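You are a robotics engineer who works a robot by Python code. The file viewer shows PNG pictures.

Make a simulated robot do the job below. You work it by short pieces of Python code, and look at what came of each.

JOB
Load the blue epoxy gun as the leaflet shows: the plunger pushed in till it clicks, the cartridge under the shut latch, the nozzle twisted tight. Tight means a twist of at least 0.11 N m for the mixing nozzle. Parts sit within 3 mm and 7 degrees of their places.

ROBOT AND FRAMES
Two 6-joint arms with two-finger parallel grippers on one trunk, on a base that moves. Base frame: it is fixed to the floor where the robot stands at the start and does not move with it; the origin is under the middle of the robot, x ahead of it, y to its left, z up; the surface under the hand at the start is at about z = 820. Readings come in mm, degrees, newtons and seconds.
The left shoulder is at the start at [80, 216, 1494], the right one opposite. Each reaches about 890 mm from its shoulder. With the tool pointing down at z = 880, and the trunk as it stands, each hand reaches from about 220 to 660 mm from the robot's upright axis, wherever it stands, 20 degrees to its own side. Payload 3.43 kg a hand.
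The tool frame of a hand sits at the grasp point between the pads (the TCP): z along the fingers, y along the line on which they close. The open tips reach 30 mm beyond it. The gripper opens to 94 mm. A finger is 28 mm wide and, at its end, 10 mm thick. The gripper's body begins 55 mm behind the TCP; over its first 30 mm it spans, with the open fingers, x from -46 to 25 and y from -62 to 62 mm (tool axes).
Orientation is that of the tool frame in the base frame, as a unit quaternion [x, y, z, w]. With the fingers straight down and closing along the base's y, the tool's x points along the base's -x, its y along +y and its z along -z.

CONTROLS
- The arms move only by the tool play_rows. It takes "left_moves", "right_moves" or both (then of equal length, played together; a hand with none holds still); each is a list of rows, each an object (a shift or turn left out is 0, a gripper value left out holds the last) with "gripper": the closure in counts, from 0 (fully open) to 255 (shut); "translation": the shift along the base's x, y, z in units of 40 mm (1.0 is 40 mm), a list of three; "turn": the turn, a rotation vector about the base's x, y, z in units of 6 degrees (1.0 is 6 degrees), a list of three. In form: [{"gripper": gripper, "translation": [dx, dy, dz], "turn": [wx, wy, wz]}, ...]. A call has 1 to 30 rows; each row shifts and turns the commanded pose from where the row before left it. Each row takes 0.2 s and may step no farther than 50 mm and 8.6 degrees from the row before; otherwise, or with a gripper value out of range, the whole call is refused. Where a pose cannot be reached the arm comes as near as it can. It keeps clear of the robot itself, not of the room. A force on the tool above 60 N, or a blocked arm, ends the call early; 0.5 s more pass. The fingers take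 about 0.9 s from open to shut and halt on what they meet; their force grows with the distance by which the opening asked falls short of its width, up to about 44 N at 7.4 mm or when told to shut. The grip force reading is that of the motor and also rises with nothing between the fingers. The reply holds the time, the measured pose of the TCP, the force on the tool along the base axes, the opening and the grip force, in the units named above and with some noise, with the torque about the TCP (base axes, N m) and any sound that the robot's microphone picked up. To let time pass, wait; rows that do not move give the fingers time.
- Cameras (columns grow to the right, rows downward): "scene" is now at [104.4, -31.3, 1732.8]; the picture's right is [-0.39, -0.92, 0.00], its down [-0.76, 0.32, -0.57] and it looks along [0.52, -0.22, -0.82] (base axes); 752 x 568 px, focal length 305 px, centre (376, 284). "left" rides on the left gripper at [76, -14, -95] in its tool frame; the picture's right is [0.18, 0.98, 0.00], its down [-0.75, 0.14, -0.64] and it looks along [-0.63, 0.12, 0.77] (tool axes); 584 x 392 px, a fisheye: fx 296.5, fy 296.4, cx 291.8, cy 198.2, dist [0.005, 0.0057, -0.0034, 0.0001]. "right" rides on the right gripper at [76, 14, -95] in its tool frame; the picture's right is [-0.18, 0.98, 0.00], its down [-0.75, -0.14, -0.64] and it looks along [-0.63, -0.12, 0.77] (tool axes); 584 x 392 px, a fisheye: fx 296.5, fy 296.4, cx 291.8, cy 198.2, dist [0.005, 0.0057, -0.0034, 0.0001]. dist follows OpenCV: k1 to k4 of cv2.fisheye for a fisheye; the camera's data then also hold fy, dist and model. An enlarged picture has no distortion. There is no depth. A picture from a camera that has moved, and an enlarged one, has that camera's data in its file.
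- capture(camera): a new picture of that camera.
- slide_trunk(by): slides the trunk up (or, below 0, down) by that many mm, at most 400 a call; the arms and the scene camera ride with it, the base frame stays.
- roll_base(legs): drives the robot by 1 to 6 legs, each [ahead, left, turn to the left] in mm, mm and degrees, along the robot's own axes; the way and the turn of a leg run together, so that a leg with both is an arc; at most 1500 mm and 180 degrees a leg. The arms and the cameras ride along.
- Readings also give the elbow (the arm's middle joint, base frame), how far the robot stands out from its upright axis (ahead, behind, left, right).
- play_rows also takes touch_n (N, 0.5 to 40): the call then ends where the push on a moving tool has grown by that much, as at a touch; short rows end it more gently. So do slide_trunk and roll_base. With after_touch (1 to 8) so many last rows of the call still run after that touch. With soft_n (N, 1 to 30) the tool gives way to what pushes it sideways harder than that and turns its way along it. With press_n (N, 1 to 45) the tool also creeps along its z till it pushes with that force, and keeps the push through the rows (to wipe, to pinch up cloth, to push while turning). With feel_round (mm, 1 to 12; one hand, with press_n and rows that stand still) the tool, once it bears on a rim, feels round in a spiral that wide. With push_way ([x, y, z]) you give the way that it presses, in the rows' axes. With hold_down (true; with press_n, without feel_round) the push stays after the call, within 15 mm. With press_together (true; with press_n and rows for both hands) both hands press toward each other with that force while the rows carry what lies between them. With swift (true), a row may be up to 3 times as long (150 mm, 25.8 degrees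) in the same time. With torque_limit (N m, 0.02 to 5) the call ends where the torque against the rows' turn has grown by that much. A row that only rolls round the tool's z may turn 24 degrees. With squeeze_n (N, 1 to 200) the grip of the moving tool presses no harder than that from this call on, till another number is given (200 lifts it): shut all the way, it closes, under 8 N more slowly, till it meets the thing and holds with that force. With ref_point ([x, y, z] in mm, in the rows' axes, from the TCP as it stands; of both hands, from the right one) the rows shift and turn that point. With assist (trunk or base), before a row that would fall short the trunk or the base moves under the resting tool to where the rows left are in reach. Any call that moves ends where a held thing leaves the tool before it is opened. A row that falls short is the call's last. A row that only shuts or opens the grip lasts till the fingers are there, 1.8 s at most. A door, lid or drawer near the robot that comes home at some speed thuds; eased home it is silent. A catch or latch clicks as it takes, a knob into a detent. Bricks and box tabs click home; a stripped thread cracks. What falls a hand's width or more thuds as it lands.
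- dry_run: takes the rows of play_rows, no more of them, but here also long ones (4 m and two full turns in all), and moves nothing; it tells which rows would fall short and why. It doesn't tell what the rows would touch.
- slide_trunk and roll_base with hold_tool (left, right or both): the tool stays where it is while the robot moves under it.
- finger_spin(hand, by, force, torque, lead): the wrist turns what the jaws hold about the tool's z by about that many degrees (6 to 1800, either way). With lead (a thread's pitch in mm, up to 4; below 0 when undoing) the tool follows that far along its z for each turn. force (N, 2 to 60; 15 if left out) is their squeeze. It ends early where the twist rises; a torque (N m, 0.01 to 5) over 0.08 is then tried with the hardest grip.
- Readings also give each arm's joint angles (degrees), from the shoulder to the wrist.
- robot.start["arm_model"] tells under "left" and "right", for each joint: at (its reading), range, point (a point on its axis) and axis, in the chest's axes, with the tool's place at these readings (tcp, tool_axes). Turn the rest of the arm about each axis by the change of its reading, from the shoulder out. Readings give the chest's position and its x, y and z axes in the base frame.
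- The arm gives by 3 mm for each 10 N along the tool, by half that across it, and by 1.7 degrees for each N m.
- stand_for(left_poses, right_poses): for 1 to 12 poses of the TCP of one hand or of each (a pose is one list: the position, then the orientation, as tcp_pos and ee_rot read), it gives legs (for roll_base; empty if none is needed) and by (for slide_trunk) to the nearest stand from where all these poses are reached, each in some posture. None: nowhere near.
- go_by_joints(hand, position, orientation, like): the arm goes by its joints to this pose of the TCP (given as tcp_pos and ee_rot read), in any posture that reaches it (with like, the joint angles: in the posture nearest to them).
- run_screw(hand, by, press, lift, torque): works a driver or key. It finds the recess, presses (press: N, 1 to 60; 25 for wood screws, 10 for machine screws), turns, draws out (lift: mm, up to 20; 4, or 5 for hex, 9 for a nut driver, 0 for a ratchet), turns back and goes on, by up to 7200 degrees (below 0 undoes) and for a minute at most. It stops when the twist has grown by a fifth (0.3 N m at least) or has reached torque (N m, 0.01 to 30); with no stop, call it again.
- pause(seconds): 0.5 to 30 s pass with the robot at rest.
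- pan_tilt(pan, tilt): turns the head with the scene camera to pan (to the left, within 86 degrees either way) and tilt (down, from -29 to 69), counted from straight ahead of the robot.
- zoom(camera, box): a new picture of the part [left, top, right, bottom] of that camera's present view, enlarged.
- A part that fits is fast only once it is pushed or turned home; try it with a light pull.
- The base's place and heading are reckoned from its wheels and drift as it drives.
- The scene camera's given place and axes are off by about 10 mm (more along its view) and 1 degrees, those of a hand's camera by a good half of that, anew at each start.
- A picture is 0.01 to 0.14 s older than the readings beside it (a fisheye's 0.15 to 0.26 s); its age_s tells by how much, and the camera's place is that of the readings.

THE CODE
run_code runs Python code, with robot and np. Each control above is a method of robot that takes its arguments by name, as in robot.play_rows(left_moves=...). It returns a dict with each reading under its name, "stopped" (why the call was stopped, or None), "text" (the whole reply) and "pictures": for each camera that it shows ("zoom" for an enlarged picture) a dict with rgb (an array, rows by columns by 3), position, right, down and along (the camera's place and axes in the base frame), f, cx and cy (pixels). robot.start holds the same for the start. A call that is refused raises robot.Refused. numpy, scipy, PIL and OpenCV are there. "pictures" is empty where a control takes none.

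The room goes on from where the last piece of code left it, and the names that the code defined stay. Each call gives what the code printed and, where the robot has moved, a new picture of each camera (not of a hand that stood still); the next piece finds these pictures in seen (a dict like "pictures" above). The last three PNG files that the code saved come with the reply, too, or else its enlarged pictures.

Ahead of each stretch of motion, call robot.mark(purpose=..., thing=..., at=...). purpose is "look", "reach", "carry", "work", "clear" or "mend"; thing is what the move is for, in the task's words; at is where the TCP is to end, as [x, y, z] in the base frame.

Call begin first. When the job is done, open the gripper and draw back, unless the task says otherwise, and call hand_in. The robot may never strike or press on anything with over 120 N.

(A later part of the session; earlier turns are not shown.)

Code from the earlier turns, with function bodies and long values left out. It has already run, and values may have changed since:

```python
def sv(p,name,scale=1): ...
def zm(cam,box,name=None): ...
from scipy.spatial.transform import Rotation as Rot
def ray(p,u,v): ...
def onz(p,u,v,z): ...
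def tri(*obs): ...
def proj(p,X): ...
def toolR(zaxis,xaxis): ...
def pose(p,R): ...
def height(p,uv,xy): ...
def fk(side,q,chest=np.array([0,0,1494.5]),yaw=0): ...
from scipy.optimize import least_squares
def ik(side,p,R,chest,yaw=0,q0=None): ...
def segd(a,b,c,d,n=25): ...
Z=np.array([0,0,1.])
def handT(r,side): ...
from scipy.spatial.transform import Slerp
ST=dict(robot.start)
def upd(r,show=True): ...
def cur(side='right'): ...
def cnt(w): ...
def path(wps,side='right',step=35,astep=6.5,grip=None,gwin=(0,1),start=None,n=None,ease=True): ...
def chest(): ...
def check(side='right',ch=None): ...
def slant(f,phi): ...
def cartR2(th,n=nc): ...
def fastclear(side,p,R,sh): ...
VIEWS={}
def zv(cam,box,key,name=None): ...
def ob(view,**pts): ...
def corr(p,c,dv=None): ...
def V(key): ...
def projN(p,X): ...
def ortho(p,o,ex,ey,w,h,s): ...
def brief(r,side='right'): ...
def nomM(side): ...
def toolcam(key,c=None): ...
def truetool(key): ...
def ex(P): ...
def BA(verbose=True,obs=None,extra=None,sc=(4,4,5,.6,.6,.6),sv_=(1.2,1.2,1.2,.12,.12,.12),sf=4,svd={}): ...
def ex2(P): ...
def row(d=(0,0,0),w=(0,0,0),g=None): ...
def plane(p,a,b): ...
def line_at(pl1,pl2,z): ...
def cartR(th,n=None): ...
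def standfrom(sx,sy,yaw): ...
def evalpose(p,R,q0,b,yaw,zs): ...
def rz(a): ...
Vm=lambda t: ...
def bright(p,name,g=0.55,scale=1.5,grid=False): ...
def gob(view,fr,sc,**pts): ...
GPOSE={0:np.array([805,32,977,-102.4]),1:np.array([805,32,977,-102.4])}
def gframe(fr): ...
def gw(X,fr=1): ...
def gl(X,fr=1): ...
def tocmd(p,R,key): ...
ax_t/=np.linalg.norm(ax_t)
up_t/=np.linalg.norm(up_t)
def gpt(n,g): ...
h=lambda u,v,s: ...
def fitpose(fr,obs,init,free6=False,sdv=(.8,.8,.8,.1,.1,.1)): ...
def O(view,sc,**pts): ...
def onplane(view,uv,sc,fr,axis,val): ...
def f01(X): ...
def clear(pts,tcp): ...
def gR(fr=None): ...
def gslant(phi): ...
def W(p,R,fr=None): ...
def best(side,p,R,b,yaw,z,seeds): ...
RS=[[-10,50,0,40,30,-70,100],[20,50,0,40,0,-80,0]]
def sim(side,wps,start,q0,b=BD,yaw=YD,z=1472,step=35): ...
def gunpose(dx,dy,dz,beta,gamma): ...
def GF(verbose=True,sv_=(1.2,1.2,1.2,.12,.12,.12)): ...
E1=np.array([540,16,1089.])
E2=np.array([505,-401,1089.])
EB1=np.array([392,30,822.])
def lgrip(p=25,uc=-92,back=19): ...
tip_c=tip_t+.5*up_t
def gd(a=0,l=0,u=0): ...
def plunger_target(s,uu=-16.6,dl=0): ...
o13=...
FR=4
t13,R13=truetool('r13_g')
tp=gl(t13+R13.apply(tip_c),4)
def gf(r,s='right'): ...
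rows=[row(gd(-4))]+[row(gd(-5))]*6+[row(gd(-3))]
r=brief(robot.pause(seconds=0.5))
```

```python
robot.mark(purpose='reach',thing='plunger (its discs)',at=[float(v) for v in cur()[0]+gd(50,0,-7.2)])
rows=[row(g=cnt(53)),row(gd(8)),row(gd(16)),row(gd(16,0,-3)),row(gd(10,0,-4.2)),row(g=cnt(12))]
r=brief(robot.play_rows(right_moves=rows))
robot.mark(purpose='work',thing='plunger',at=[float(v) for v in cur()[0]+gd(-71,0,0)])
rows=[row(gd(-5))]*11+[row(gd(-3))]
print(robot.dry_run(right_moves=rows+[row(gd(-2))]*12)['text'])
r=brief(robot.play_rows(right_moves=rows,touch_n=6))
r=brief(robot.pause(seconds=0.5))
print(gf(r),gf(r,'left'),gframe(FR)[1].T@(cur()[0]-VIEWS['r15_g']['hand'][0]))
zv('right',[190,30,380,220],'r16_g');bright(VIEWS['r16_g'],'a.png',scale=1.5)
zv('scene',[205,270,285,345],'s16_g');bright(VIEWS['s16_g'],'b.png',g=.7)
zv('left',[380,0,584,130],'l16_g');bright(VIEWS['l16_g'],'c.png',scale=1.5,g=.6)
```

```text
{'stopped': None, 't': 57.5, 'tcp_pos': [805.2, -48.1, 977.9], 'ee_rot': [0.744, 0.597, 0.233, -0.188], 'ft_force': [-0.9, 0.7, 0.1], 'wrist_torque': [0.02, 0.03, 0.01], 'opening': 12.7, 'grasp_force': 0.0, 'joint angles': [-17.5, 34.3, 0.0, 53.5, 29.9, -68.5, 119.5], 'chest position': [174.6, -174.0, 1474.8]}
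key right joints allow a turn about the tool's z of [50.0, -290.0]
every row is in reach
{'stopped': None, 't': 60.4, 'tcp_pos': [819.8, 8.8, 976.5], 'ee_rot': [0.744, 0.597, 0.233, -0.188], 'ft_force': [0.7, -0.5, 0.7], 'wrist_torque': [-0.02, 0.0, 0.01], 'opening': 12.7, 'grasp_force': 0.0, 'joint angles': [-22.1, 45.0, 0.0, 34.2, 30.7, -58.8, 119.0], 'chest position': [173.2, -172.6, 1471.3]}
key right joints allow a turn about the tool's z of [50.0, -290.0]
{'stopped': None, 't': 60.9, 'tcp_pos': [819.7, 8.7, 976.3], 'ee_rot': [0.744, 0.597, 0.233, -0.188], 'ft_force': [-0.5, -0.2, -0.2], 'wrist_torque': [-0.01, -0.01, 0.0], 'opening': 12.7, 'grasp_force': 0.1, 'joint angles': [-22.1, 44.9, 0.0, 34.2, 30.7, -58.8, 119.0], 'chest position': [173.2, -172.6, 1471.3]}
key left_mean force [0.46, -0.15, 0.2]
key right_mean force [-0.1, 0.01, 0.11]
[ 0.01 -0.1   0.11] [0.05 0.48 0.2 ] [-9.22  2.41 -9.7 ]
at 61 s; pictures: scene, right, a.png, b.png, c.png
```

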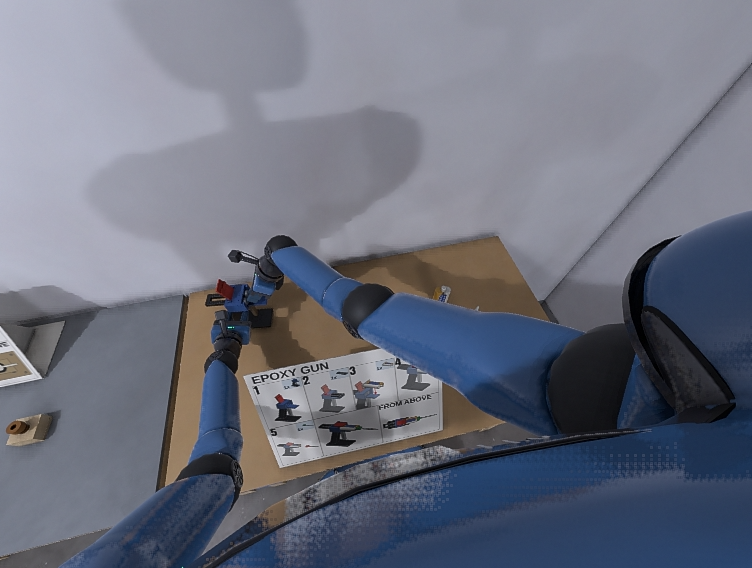

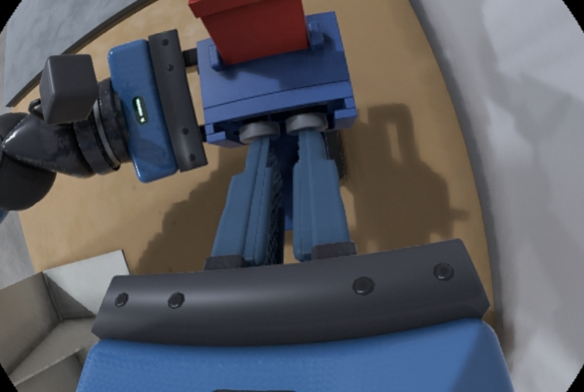

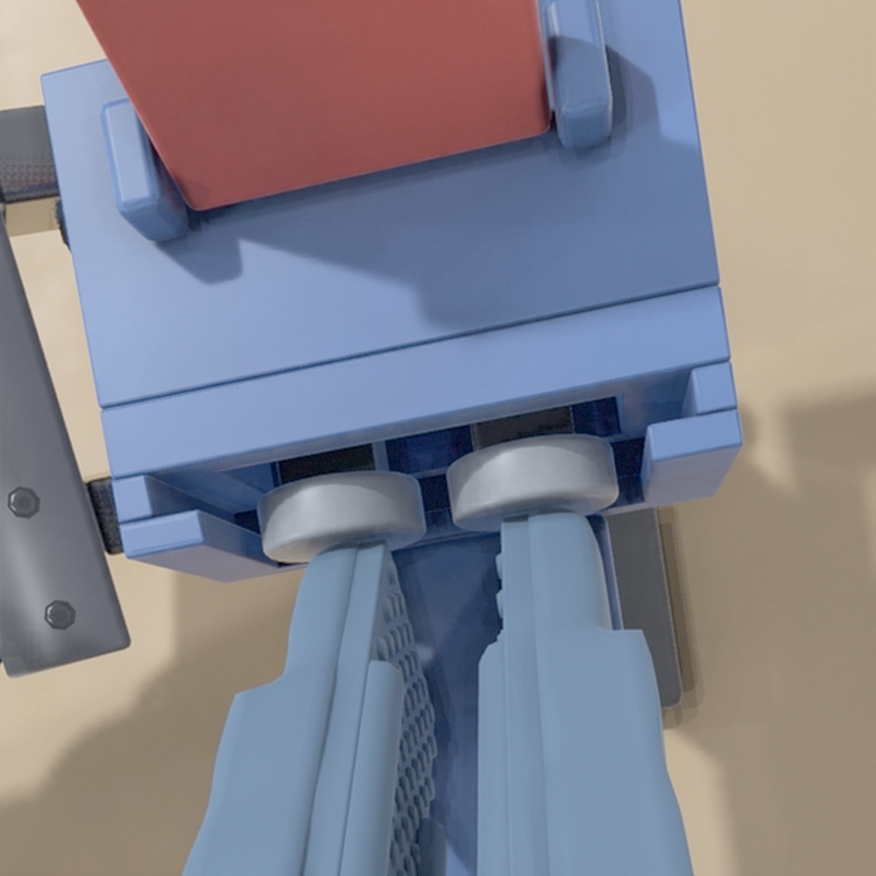

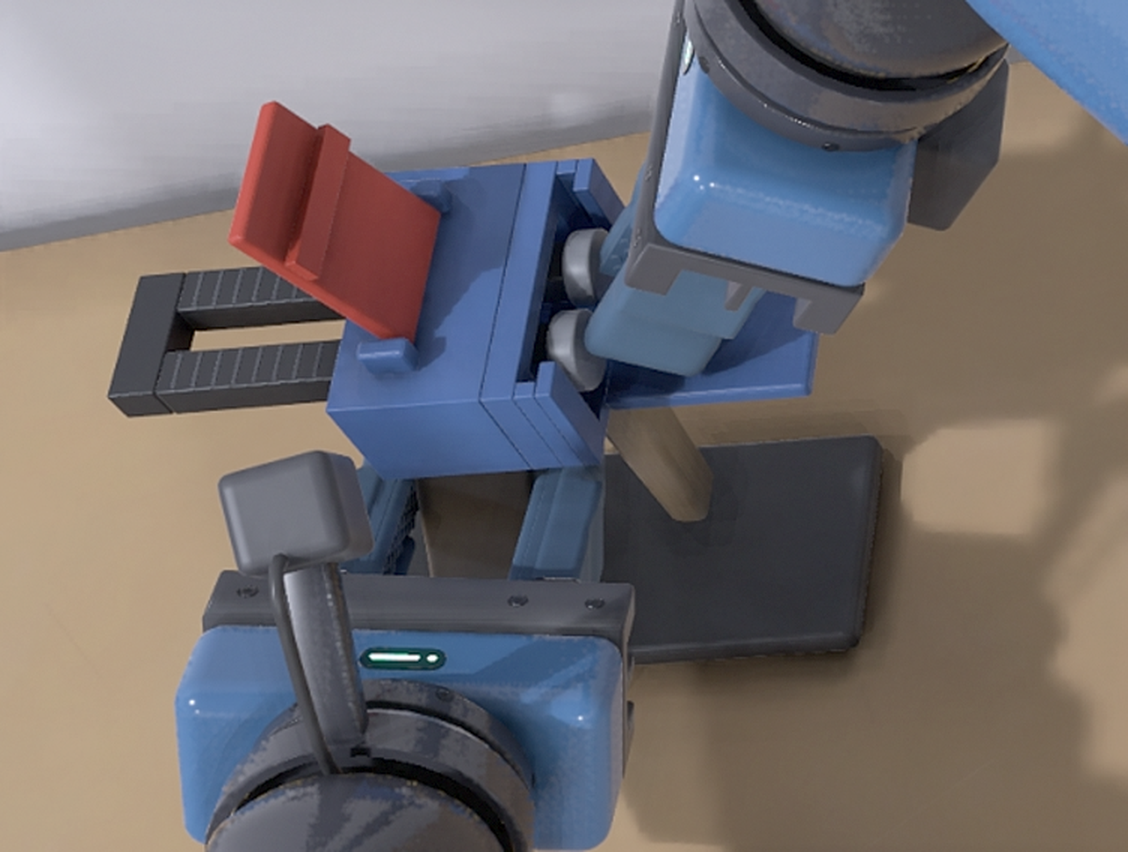

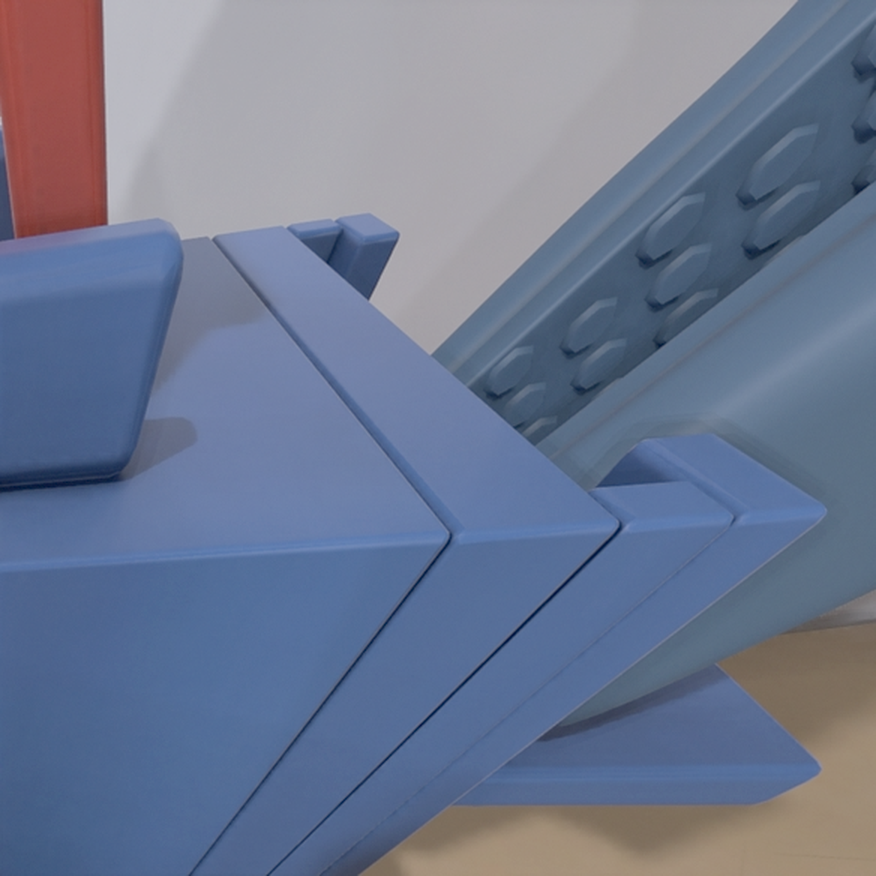

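```python
rows=[row(gd(-2))]*3+[row(gd(-1.2))]*9
r=brief(robot.play_rows(right_moves=rows,touch_n=22))
r=brief(robot.pause(seconds=0.5))
print(gf(r),gf(r,'left'),r['left_wrist_torque'],r['left_opening'],gframe(FR)[1].T@(cur()[0]-VIEWS['r16_g']['hand'][0]))
zv('right',[190,30,380,220],'r17_g');bright(VIEWS['r17_g'],'a.png',scale=1.5)
zv('scene',[200,270,280,345],'s17_g');bright(VIEWS['s17_g'],'b.png',g=.7)
```

```text
{'stopped': None, 't': 63.5, 'tcp_pos': [823.9, 20.6, 975.8], 'ee_rot': [0.745, 0.597, 0.232, -0.187], 'ft_force': [-1.9, -8.3, 1.3], 'wrist_torque': [-0.13, 0.04, 0.01], 'opening': 12.6, 'grasp_force': 0.1, 'joint angles': [-23.1, 51.1, 0.0, 22.1, 32.1, -53.3, 116.4], 'chest position': [172.9, -172.9, 1471.3]}
>> heard: snap
key right joints allow a turn about the tool's z of [50.0, -280.0]
key heard snap
{'stopped': None, 't': 64.0, 'tcp_pos': [823.7, 20.7, 975.8], 'ee_rot': [0.745, 0.597, 0.232, -0.187], 'ft_force': [-1.3, -6.9, 0.5], 'wrist_torque': [-0.12, 0.02, 0.0], 'opening': 12.6, 'grasp_force': 0.0, 'joint angles': [-23.1, 51.0, 0.0, 22.1, 32.1, -53.3, 116.4], 'chest position': [172.8, -173.0, 1471.3]}
key left_mean force [1.46, 6.6, -0.2]
key right_mean force [-1.54, -7.57, 1.52]
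[7.72 0.09 1.52] [-6.76  0.04 -0.2 ] [-0.32, 0.1, 0.08] 34.1 [-12.57   1.38  -0.5 ]
at 64 s; pictures: scene, right, a.png, b.png
```

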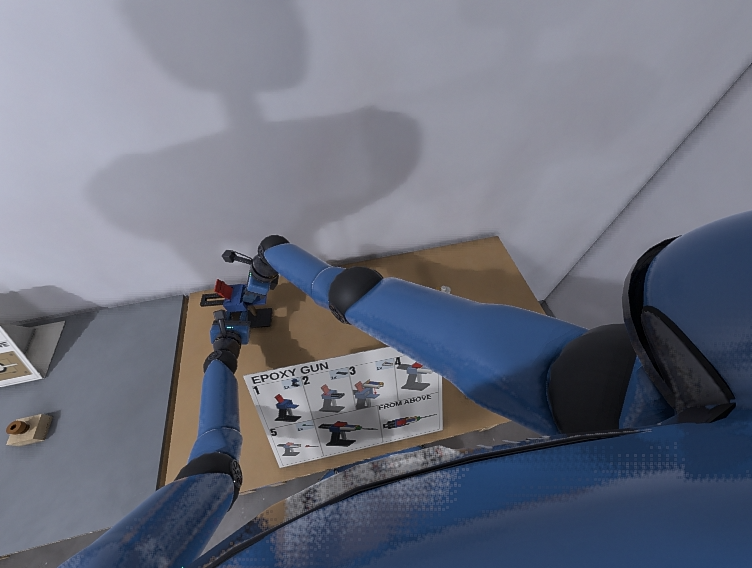

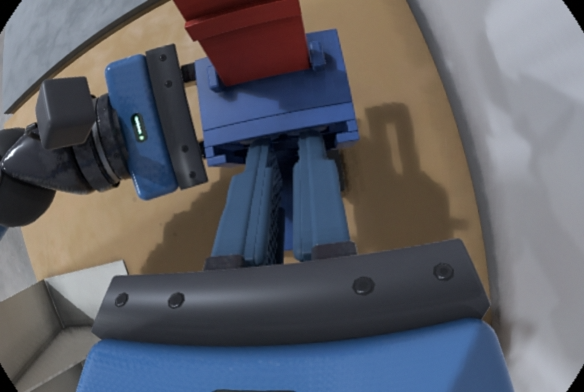

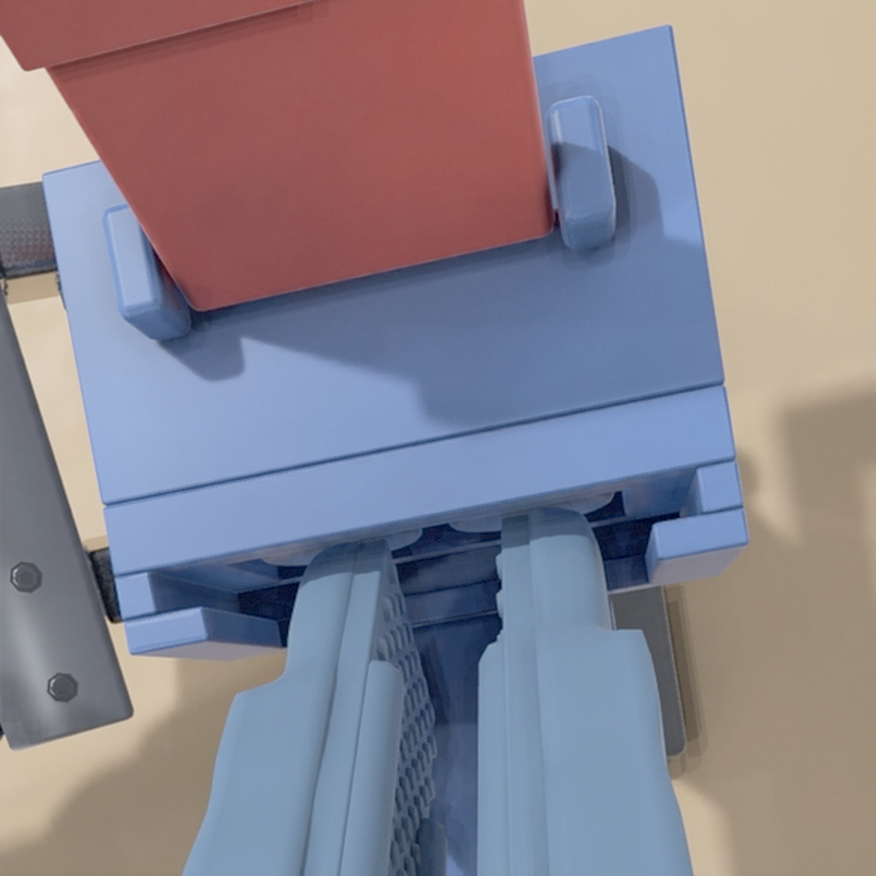

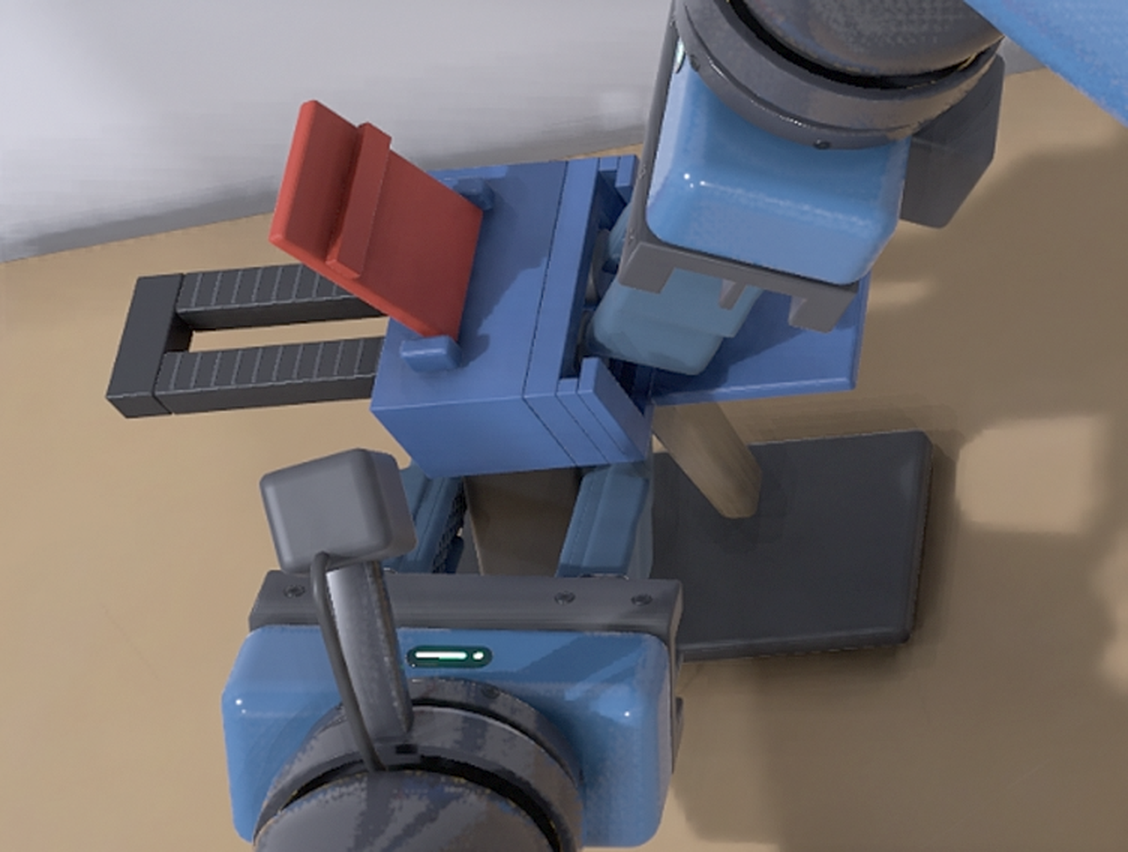

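```python
zv('scene',[380,290,480,440],'s17_e');bright(VIEWS['s17_e'],'a.png',g=.8)
CB=np.array([710.8,-525.1,820.]);nc=np.array([-0.981,0.192,0]);nc/=np.linalg.norm(nc);NB=np.array([606,-577,832.])
c0,y0=chest()
def cpick(th,hc=58):
    R=cartR(th);return CB+Z*hc-R.apply([0,0,10]),R
for z in (1472,1490,1505):
  for th_ in (55,60,65):
    p,R=cpick(th_);e,q,pts=best('right',p,R,c0[:2],y0,z,RS);s=f'{z} {th_} pick e{e:.0f} c{clear(pts,p):.0f} {q.round(0)} noz {R.inv().apply(NB+Z*125-p).round(0)}'
    Rg=gR()*gslant(th_);p=gw([50,0,-16.4],FR)-Rg.apply([0,0,10]);e,q,pts=best('right',p,Rg,c0[:2],y0,z,RS);print(s,f'| gun e{e:.0f} c{clear(pts,p):.0f} {q.round(0)}')
print(fk('right',ST['right_joint angles'],c0,y0)[2][3],ST['right_elbow'])
```

```text
1472 55 pick e0 c59 [ 27.  -2.   0.  89.   7. -52. -13.] noz [  31.  -71. -108.] | gun e0 c83 [-15.  37.   0.  37.  58. -53.  95.]
1472 60 pick e0 c58 [ 27.   0.   0.  88.   6. -59. -11.] noz [  41.  -71. -105.] | gun e0 c83 [-14.  38.   0.  32.  67. -52.  86.]
1472 65 pick e0 c57 [ 26.   3.   0.  87.   4. -65. -10.] noz [  51.  -71. -101.] | gun e0 c91 [-14.  40.   0.  24.  78. -52.  75.]
1490 55 pick e0 c60 [ 27.  -2.   0.  85.   8. -49. -13.] noz [  31.  -71. -108.] | gun e0 c108 [-15.  41.   0.  25.  63. -50.  87.]
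1490 60 pick e0 c60 [ 27.   1.   0.  84.   6. -56. -12.] noz [  41.  -71. -105.] | gun e1 c123 [-14.  45.   0.  12.  76. -49.  72.]
1490 65 pick e0 c60 [ 26.   3.   0.  83.   4. -62. -10.] noz [  51.  -71. -101.] | gun e6 c114 [-14.  44.   0.  12.  83. -50.  66.]
1505 55 pick e0 c61 [ 27.  -1.   0.  82.   8. -46. -14.] noz [  31.  -71. -108.] | gun e4 c135 [-15.  46.   0.  12.  70. -46.  77.]
1505 60 pick e0 c62 [ 27.   1.   0.  81.   6. -53. -12.] noz [  41.  -71. -105.] | gun e9 c126 [-15.  44.   0.  12.  77. -47.  71.]
1505 65 pick e0 c60 [ 26.   4.   0.  80.   5. -59. -11.] noz [  51.  -71. -101.] | gun e14 c117 [-14.  43.   0.  12.  84. -48.  65.]
[ 540.89 -231.33 1272.28] [540.7, -232.3, 1272.8]
at 64 s; pictures: a.png
```

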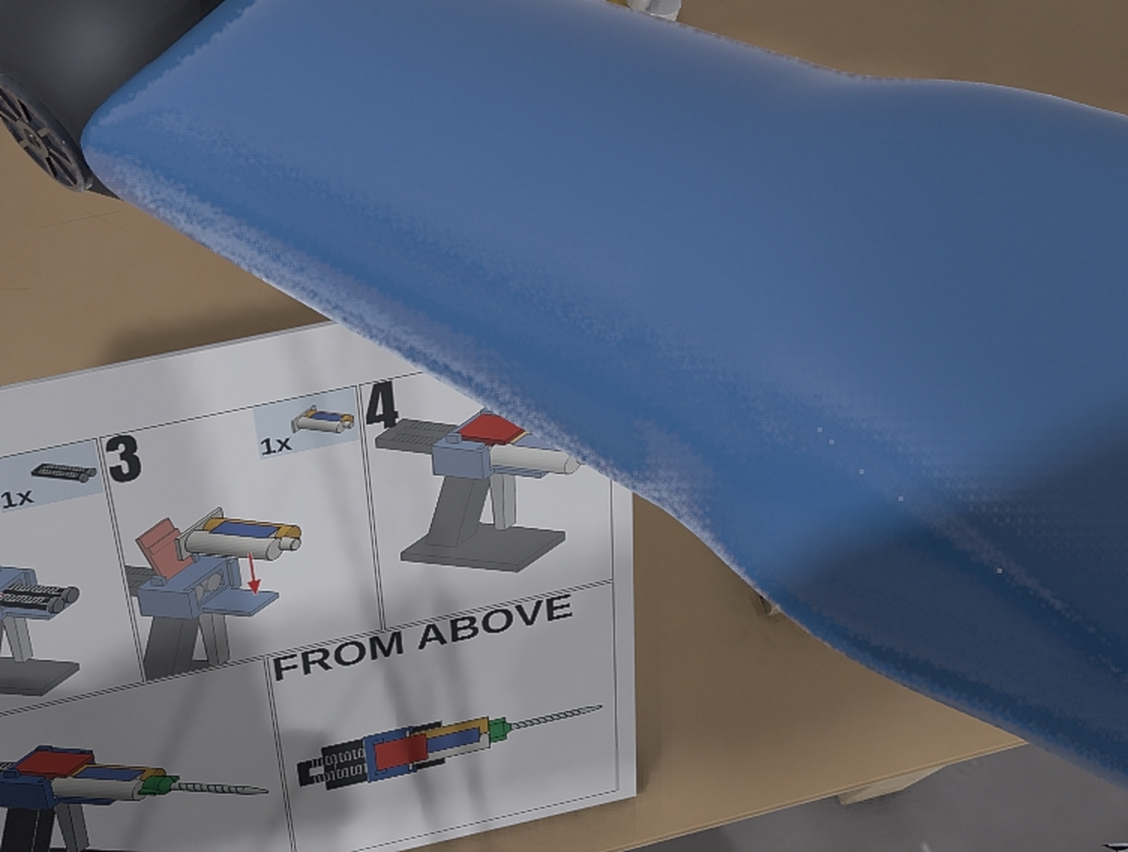

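```python
v=V('s11_e');pts=fk('left',[10.0,-9.8,0,90.3,47.8,-22.3,108.8],np.array([172.2,-174.4,1505.1]),5.8)[2]
for s in (0,.25,.5,.75,1):
    X=pts[4]+s*(pts[5]-pts[4]);print(s,X.round(0),proj(v,X)*1.5,'mm/px',((X-v['position'])@v['along'])/v['f']/1.5)
print(onz(V('s17_e'),*h(637,795,1.5),822))
o,d=ray(V('s17_e'),*h(633,494,1.5));o2,d2=ray(V('s17_e'),*h(637,795,1.5));n_=np.cross(d,d2);n_/=np.linalg.norm(n_);print('E2 off edge plane',(E2-o)@n_)
o,d=ray(V('s17_e'),*h(0,385,1.5));o2,d2=ray(V('s17_e'),*h(335,322,1.5));n2=np.cross(d,d2);n2/=np.linalg.norm(n2);print('E2 off top plane',(E2-o)@n2)
print('E2',np.linalg.solve(np.array([n_,n2,Z]),[n_@o,n2@o,1089]))
pc,Rc=cpick(60);pre=pc-Rc.apply([0,0,62])+Z*8
t,R=cur();sl=Slerp([0,1],Rot.concatenate([R,Rc]));print(np.degrees((Rc*R.inv()).magnitude()))
wps=[(t+gd(45,0,6),R),(np.array([815,-230,1030.]),sl(.3)),(np.array([765,-440,1025.]),sl(.72)),(pre,Rc)]
rows=path(wps,step=38,astep=7,grip=(12,70),gwin=(.25,.8));check();print(len(rows))
```

```text
0 [ 296.   67. 1089.] [214.32 891.28] mm/px 0.4353687057997231
0.25 [ 347.   82. 1080.] [187.11 764.26] mm/px 0.4637425535350577
0.5 [ 398.   96. 1071.] [163.03 651.88] mm/px 0.4921164012703923
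0.75 [ 450.  111. 1062.] [141.57 551.75] mm/px 0.5204902490057267
1 [ 501.  125. 1053.] [122.33 461.98] mm/px 0.5488640967410613
[ 356.53 -387.07  822.  ]
E2 off edge plane -2.2205294913318867
E2 off top plane -2.200442359435145
E2 [ 502.95 -397.69 1089.  ]
107.77579702485745
0 [824.  21. 976.] e0 clr150 [-23.  50.   0.  23.  32. -54. 116.] elb [ 540. -234. 1270.]
1 [820.   8. 977.] e0 clr130 [-22.  45.   0.  34.  31. -59. 119.] elb [ 526. -247. 1243.]
2 [814. -18. 981.] e0 clr106 [-20.  39.   0.  46.  30. -65. 120.] elb [ 507. -268. 1215.]
3 [814. -54. 988.] e0 clr97 [-17.  36.   0.  54.  28. -72. 117.] elb [ 498. -285. 1200.]
4 [814. -91. 999.] e0 clr91 [-14.  34.   0.  60.  25. -78. 112.] elb [ 492. -300. 1191.]
5 [ 815. -127. 1010.] e0 clr87 [-11.  32.   0.  66.  23. -84. 106.] elb [ 488. -313. 1184.]
6 [ 815. -163. 1020.] e0 clr85 [ -8.  31.   0.  71.  22. -89. 100.] elb [ 485. -325. 1179.]
7 [ 815. -198. 1027.] e0 clr83 [ -6.  30.   0.  74.  20. -93.  93.] elb [ 482. -337. 1175.]
8 [ 815. -232. 1030.] e0 clr80 [ -3.  29.   0.  77.  17. -95.  86.] elb [ 479. -347. 1172.]
9 [ 813. -266. 1030.] e0 clr77 [ -0.  28.   0.  79.  15. -97.  78.] elb [ 474. -357. 1168.]
10 [ 809. -301. 1030.] e0 clr71 [  2.  26.   0.  83.  12. -99.  69.] elb [ 465. -367. 1162.]
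11 [ 802. -335. 1029.] e0 clr66 [  5.  24.   0.  86.  10. -99.  61.] elb [ 454. -376. 1155.]
12 [ 793. -368. 1028.] e0 clr60 [  8.  22.   0.  89.   8. -99.  52.] elb [ 442. -384. 1148.]
13 [ 783. -398. 1027.] e0 clr55 [ 10.  19.   0.  93.   6. -99.  43.] elb [ 427. -391. 1141.]
14 [ 772. -425. 1026.] e0 clr50 [ 13.  16.   0.  96.   4. -97.  34.] elb [ 411. -396. 1134.]
15 [ 760. -448. 1024.] e0 clr48 [ 15.  14.   0.  99.   3. -95.  26.] elb [ 394. -399. 1128.]
16 [ 745. -469. 1014.] e0 clr49 [ 18.  10.   0. 102.   3. -91.  18.] elb [ 371. -399. 1121.]
17 [ 725. -487.  996.] e0 clr54 [ 21.   5.   0. 104.   3. -86.   9.] elb [ 342. -397. 1114.]
18 [ 702. -503.  975.] e0 clr59 [ 24.   0.   0. 105.   4. -79.  -0.] elb [ 311. -391. 1109.]
19 [ 684. -514.  957.] e0 clr64 [ 26.  -3.   0. 105.   5. -73.  -7.] elb [ 288. -384. 1108.]
20 [ 675. -518.  948.] e0 clr68 [ 28.  -5.   0. 105.   6. -70. -11.] elb [ 278. -381. 1107.]
20
at 64 s; pictures: none, as the robot has not moved
```

```python
E2=np.array([503,-397.7,1089.]);EB2=np.array([356.5,-387,822.])
from scipy.optimize import minimize
from math import comb
def fastarm(side,p,R,c,y):
    sgn=-1 if side=='right' else 1
    sh=c+rz(y).apply([79.6,215.6*sgn,0]);w=p-R.apply([0,0,205],) ;d=w-sh;D=np.linalg.norm(d,axis=1)
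    l1,l2=364.,319.7;Dc=np.minimum(D,683)
    hh=d.copy();hh[:,2]=0;hn_=np.linalg.norm(hh,axis=1);hh/=hn_[:,None]
    el=np.arctan2(d[:,2],hn_)-np.arccos((l1*l1+Dc*Dc-l2*l2)/(2*l1*Dc))
    e=sh+l1*(hh*np.cos(el)[:,None]+Z*np.sin(el)[:,None])
    fe=np.arctan2((w-e)[:,2],np.sum((w-e)*hh,1));k=e+108.1*(hh*np.cos(fe-np.radians(13.4))[:,None]+Z*np.sin(fe-np.radians(13.4))[:,None])
    fa=(w-k)/np.linalg.norm(w-k,axis=1)[:,None];q6=np.degrees(np.arccos(np.sum(fa*R.apply([0,0,1]),1)))
    return sh,e,k,w,D,q6
def sheet_d(X):
    ex_=(E2-E1)/np.linalg.norm(E2-E1);ey=EB1-E1;ey=ey-ex_*(ey@ex_);Ly=np.linalg.norm(ey);ey/=Ly;d=X-E1
    a=np.clip(d@ex_,0,np.linalg.norm(E2-E1));b=np.clip(d@ey,0,Ly)
    return np.linalg.norm(d-a[...,None]*ex_-b[...,None]*ey,axis=-1)
def gaps(side,p,R,c,y):
    sh,e,k,w,D,q6=fastarm(side,p,R,c,y);s=np.linspace(0,1,12)[:,None,None]
    g=np.minimum(np.minimum(sheet_d(e+s*(k-e)).min(0)-48,sheet_d(k+s*(w-k)).min(0)-44),np.minimum(sheet_d(e)-62,sheet_d(w+s*(p-w)).min(0)-55))
    return g,D,q6
def bez(P,s):
    n=len(P)-1;return sum(comb(n,i)*((1-s)**(n-i)*s**i)[:,None]*P[i] for i in range(n+1))
def optpath(side,a,b,c,y,nc_=3,gmin=28,obst=None,fix0=None,fix1=None,N=30):
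    (p0,Ra),(p1,Rb)=a,b;rv=np.degrees((Rb*Ra.inv()).as_rotvec());s=np.linspace(0,1,N)
    A=np.r_[p0,0,0,0];B=np.r_[p1,rv];n=nc_+1+(fix0 is not None)+(fix1 is not None)
    pre_=[A]+([A+np.array(fix0)] if fix0 is not None else []);post=([B+np.array(fix1)] if fix1 is not None else [])+[B]
    x0=np.array([A+(B-A)*(len(pre_)+i)/n for i in range(nc_)]).ravel()
    def curve(x,s=s):
        C=bez(np.array(pre_+list(x.reshape(-1,6))+post),s);return C[:,:3],Rot.from_rotvec(np.radians(C[:,3:]))*Ra,C
    ge=[gaps(side,np.array([p]),Rot.concatenate([R]),c,y)[0][0] for p,R in (a,b)]
    need=np.minimum(gmin,np.minimum(ge[0]+s*60,ge[1]+(1-s)*60))
    def res(x):
        p,R,C=curve(x);g,D,q6=gaps(side,p,R,c,y);Cw=C*[1,1,1,3,3,3]
        r=[np.diff(Cw,axis=0).ravel()*.3,np.diff(Cw,2,axis=0).ravel()*1.5,np.maximum(0,need-g)*6,np.maximum(0,D-674)*5,np.maximum(0,q6-107)*10]
        if obst:r.append(obst(p,R)*4)
        return np.concatenate(r)
    x=least_squares(res,x0).x;p,R,C=curve(x,np.linspace(0,1,200));return p,R
def torows(p,R,step=38,astep=7,grip=None,gwin=(0,1),N=None):
    ds=np.maximum(np.linalg.norm(np.diff(p,axis=0),axis=1)/step,np.degrees((R[1:]*R[:-1].inv()).magnitude())/astep)+1e-6;s=np.r_[0,np.cumsum(ds)]
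    N=N or int(np.ceil(s[-1]+2));w=np.ones(N);w[0]=w[-1]=.35;w[1]=w[-2]=.75;t=np.r_[0,np.cumsum(w)]/w.sum()*s[-1];t[-1]=s[-1]
    pp=np.array([np.interp(t,s,p[:,i]) for i in range(3)]).T;rr=Slerp(s,R)(t);path.last=(pp,rr);rows=[]
    for i in range(N):
        g=None if grip is None else cnt(grip[0]+(grip[1]-grip[0])*np.clip(((i+1)/N-gwin[0])/(gwin[1]-gwin[0]),0,1))
        rows.append(row(pp[i+1]-pp[i],np.degrees((rr[i+1]*rr[i].inv()).as_rotvec()),g))
    return rows
HAND=np.array([(x,y,z) for x,y,z in [(14,47,30),(-14,47,30),(14,-47,30),(-14,-47,30),(0,0,30),(25,62,-55),(-46,62,-55),(25,-62,-55),(-46,-62,-55),(25,0,-55),(-46,0,-55),(25,62,-105),(25,-62,-105),(90,14,-85),(-80,0,-110)]],float)
def posts(lst,extra=None):
    pts_=HAND if extra is None else np.vstack([HAND,extra])
    def f(p,R):
        X=p[:,None]+np.einsum('nij,kj->nki',R.as_matrix(),pts_);out=[np.maximum(0,X[...,0]-905).max(1)]
        for cxy,ztop,rad in lst:
            d=np.hypot(np.linalg.norm(X[...,:2]-cxy[:2],axis=-1),np.maximum(0,X[...,2]-ztop));out.append(np.maximum(0,rad-d).max(1))
        return np.concatenate(out)
    return f
t1_=t+gd(40,0,3)
P_,R_=optpath('right',(t1_,R),(pre,Rc),c0,y0,fix0=np.r_[gd(60,0,15),0,0,0],obst=posts([(CB,922,42),(NB,957,22)]))
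P_=np.vstack([t+np.linspace(0,1,10,endpoint=False)[:,None]*(t1_-t),P_]);R_=Rot.concatenate([R]*10+[R_])
rows=torows(P_,R_,grip=(12,70),gwin=(.25,.8));check();print(gaps('right',*path.last,c0,y0)[0].round(0))
print(robot.dry_run(right_moves=rows)['text'])
```

```text
0 [824.  21. 976.] e0 clr150 [-23.  50.   0.  23.  32. -54. 116.] elb [ 540. -234. 1270.]
1 [821.   8. 977.] e0 clr132 [-22.  46.   0.  33.  31. -58. 119.] elb [ 527. -246. 1245.]
2 [815. -18. 979.] e0 clr108 [-20.  40.   0.  44.  30. -64. 120.] elb [ 509. -267. 1217.]
3 [805. -46. 998.] e0 clr89 [-18.  34.   0.  59.  26. -73. 121.] elb [ 488. -283. 1193.]
4 [ 792.  -69. 1022.] e0 clr81 [-18.  31.   0.  70.  21. -82. 121.] elb [ 472. -291. 1179.]
5 [ 780.  -91. 1043.] e0 clr78 [-18.  28.   0.  79.  17. -89. 118.] elb [ 460. -297. 1169.]
6 [ 768. -112. 1062.] e0 clr77 [-18.  26.   0.  87.  13. -95. 114.] elb [ 450. -301. 1162.]
7 [ 756. -135. 1077.] e0 clr76 [ -18.   24.    0.   94.    9. -100.  109.] elb [ 439. -307. 1155.]
8 [ 744. -159. 1089.] e0 clr76 [ -17.   21.    0.  100.    6. -104.  103.] elb [ 427. -314. 1147.]
9 [ 732. -185. 1097.] e0 clr76 [ -16.   18.    0.  106.    3. -106.   95.] elb [ 413. -323. 1140.]
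10 [ 721. -213. 1101.] e0 clr76 [ -14.   15.    0.  112.    1. -107.   87.] elb [ 397. -335. 1131.]
11 [ 709. -244. 1099.] e0 clr76 [ -11.   11.    0.  117.    0. -107.   78.] elb [ 377. -348. 1124.]
12 [ 699. -276. 1094.] e0 clr81 [  -7.    7.    0.  121.    1. -105.   68.] elb [ 355. -360. 1117.]
13 [ 689. -310. 1084.] e0 clr86 [  -3.    3.    0.  123.    2. -102.   58.] elb [ 332. -371. 1112.]
14 [ 680. -342. 1072.] e0 clr89 [  3.   0.   0. 124.   4. -99.  47.] elb [ 312. -377. 1109.]
15 [ 674. -374. 1057.] e0 clr88 [  8.  -3.   0. 124.   6. -96.  36.] elb [ 295. -380. 1108.]
16 [ 669. -405. 1040.] e0 clr83 [ 14.  -4.   0. 122.   8. -92.  25.] elb [ 283. -380. 1107.]
17 [ 666. -436. 1021.] e0 clr79 [ 19.  -6.   0. 120.   9. -89.  15.] elb [ 276. -380. 1107.]
18 [ 665. -465. 1000.] e0 clr75 [ 23.  -6.   0. 116.   9. -84.   5.] elb [ 273. -379. 1107.]
19 [ 668. -492.  977.] e0 clr72 [ 26.  -6.   0. 112.   8. -78.  -4.] elb [ 274. -379. 1107.]
20 [ 673. -510.  958.] e0 clr70 [ 27.  -5.   0. 107.   6. -73.  -9.] elb [ 276. -380. 1107.]
21 [ 675. -518.  948.] e0 clr70 [ 28.  -5.   0. 105.   6. -70. -11.] elb [ 278. -381. 1107.]
[103.  85.  61.  41.  33.  30.  29.  28.  28.  28.  28.  28.  33.  41.  45.  44.  40.  35.  31.  28.  27.  26.]
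every row is in reach
at 64 s; pictures: scene
```

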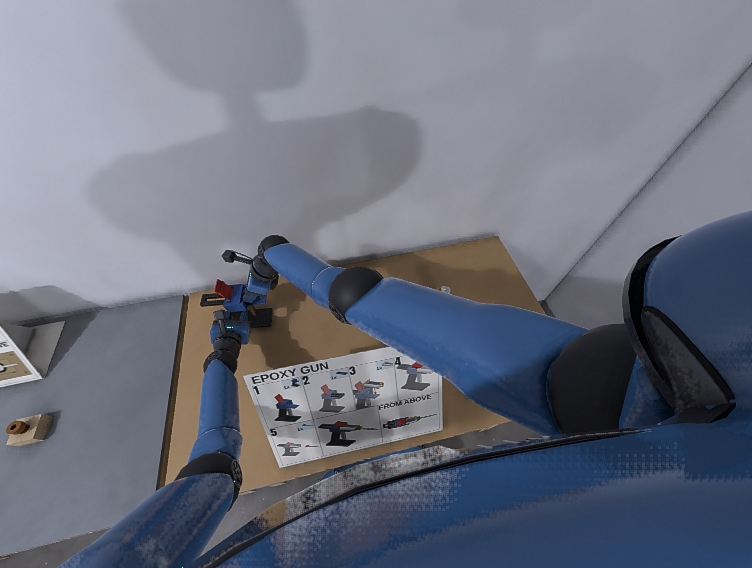

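```python
def handgap(pp,rr,extra=None):
    pts_=HAND if extra is None else np.vstack([HAND,extra])
    X=pp[:,None]+np.einsum('nij,kj->nki',rr.as_matrix(),pts_);return sheet_d(X).min(1).round(0)
hg=handgap(*path.last);print(hg)
if hg.min()>30:
    robot.mark(purpose='reach',thing='cartridge',at=[float(v) for v in pc])
    r=brief(robot.play_rows(right_moves=rows));r=upd(robot.pause(seconds=0.5),False);print(pre,r['right_elbow'],r['left_mean force'])
    zv('right',[200,60,400,260],'r18_c');bright(VIEWS['r18_c'],'a.png',scale=1.5,g=.7)
    zv('scene',[390,270,510,390],'s18_e');bright(VIEWS['s18_e'],'b.png',g=.8)
    zv('scene',[200,270,280,345],'s18_g');bright(VIEWS['s18_g'],'c.png',g=.6)
```

```text
[216. 215. 211. 201. 189. 178. 166. 156. 146. 137. 128. 118. 109. 102.  89.  71.  60.  60.  74. 101. 124. 135.]
{'stopped': None, 't': 69.2, 'tcp_pos': [674.4, -512.3, 949.7], 'ee_rot': [0.093, 0.962, -0.027, 0.256], 'ft_force': [0.0, 0.2, -0.1], 'wrist_torque': [0.01, -0.01, 0.0], 'opening': 69.9, 'grasp_force': 0.1, 'joint angles': [26.2, -5.6, 0.0, 105.9, 4.8, -70.8, -9.8], 'chest position': [173.0, -172.8, 1471.3]}
key right joints allow a turn about the tool's z of [180.0, -160.0]
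[ 675.47 -518.19  948.35] [275.5, -379.1, 1107.9] [-0.07, 0.03, -0.14]
at 70 s; pictures: scene, right, a.png, b.png, c.png
```

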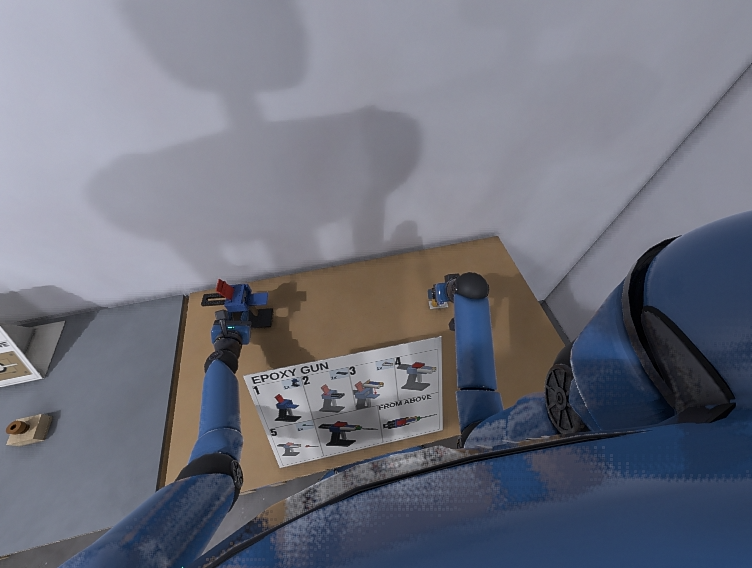

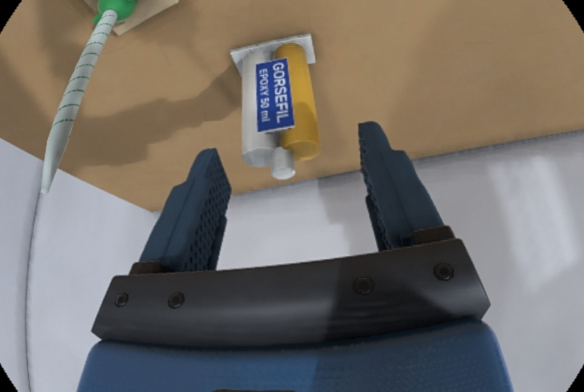

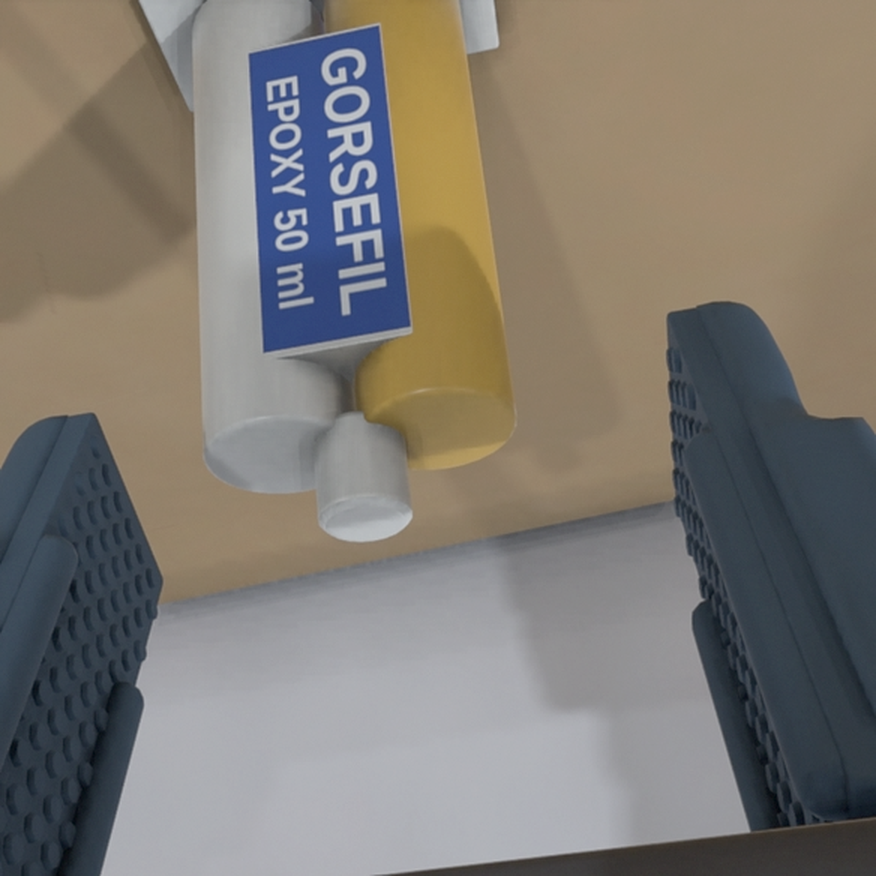

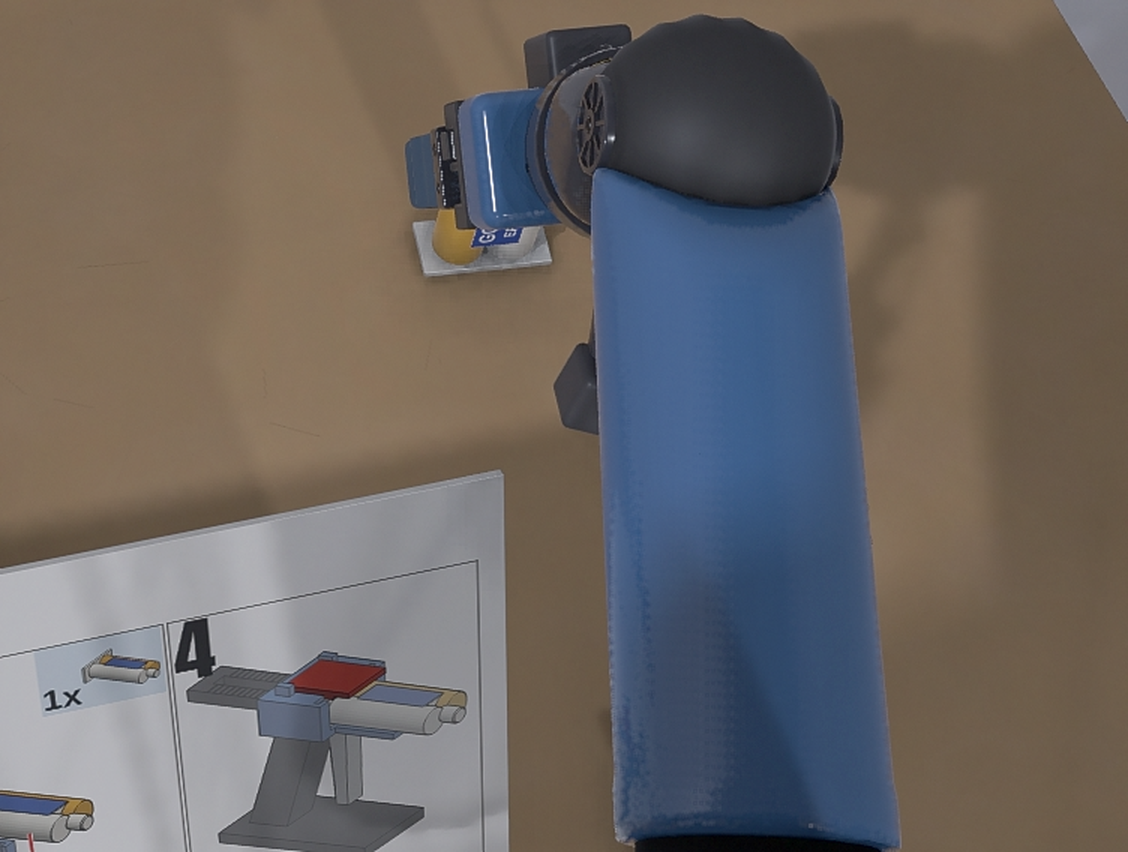

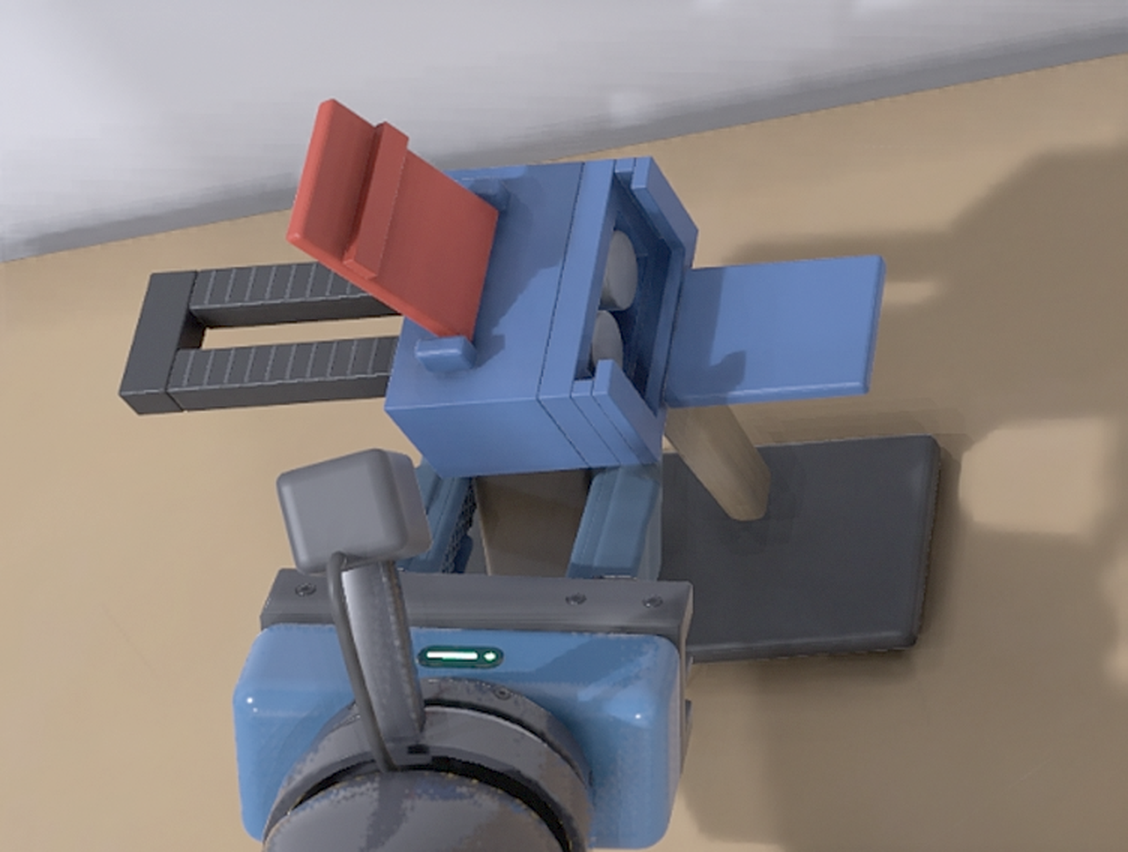

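```python
zv('right',[200,20,360,190],'r18_k');bright(VIEWS['r18_k'],'a.png',scale=2,g=.8)
zv('right',[20,0,190,205],'r18_n');bright(VIEWS['r18_n'],'b.png',scale=2,g=.8)
```

```text
at 70 s; pictures: a.png, b.png
```

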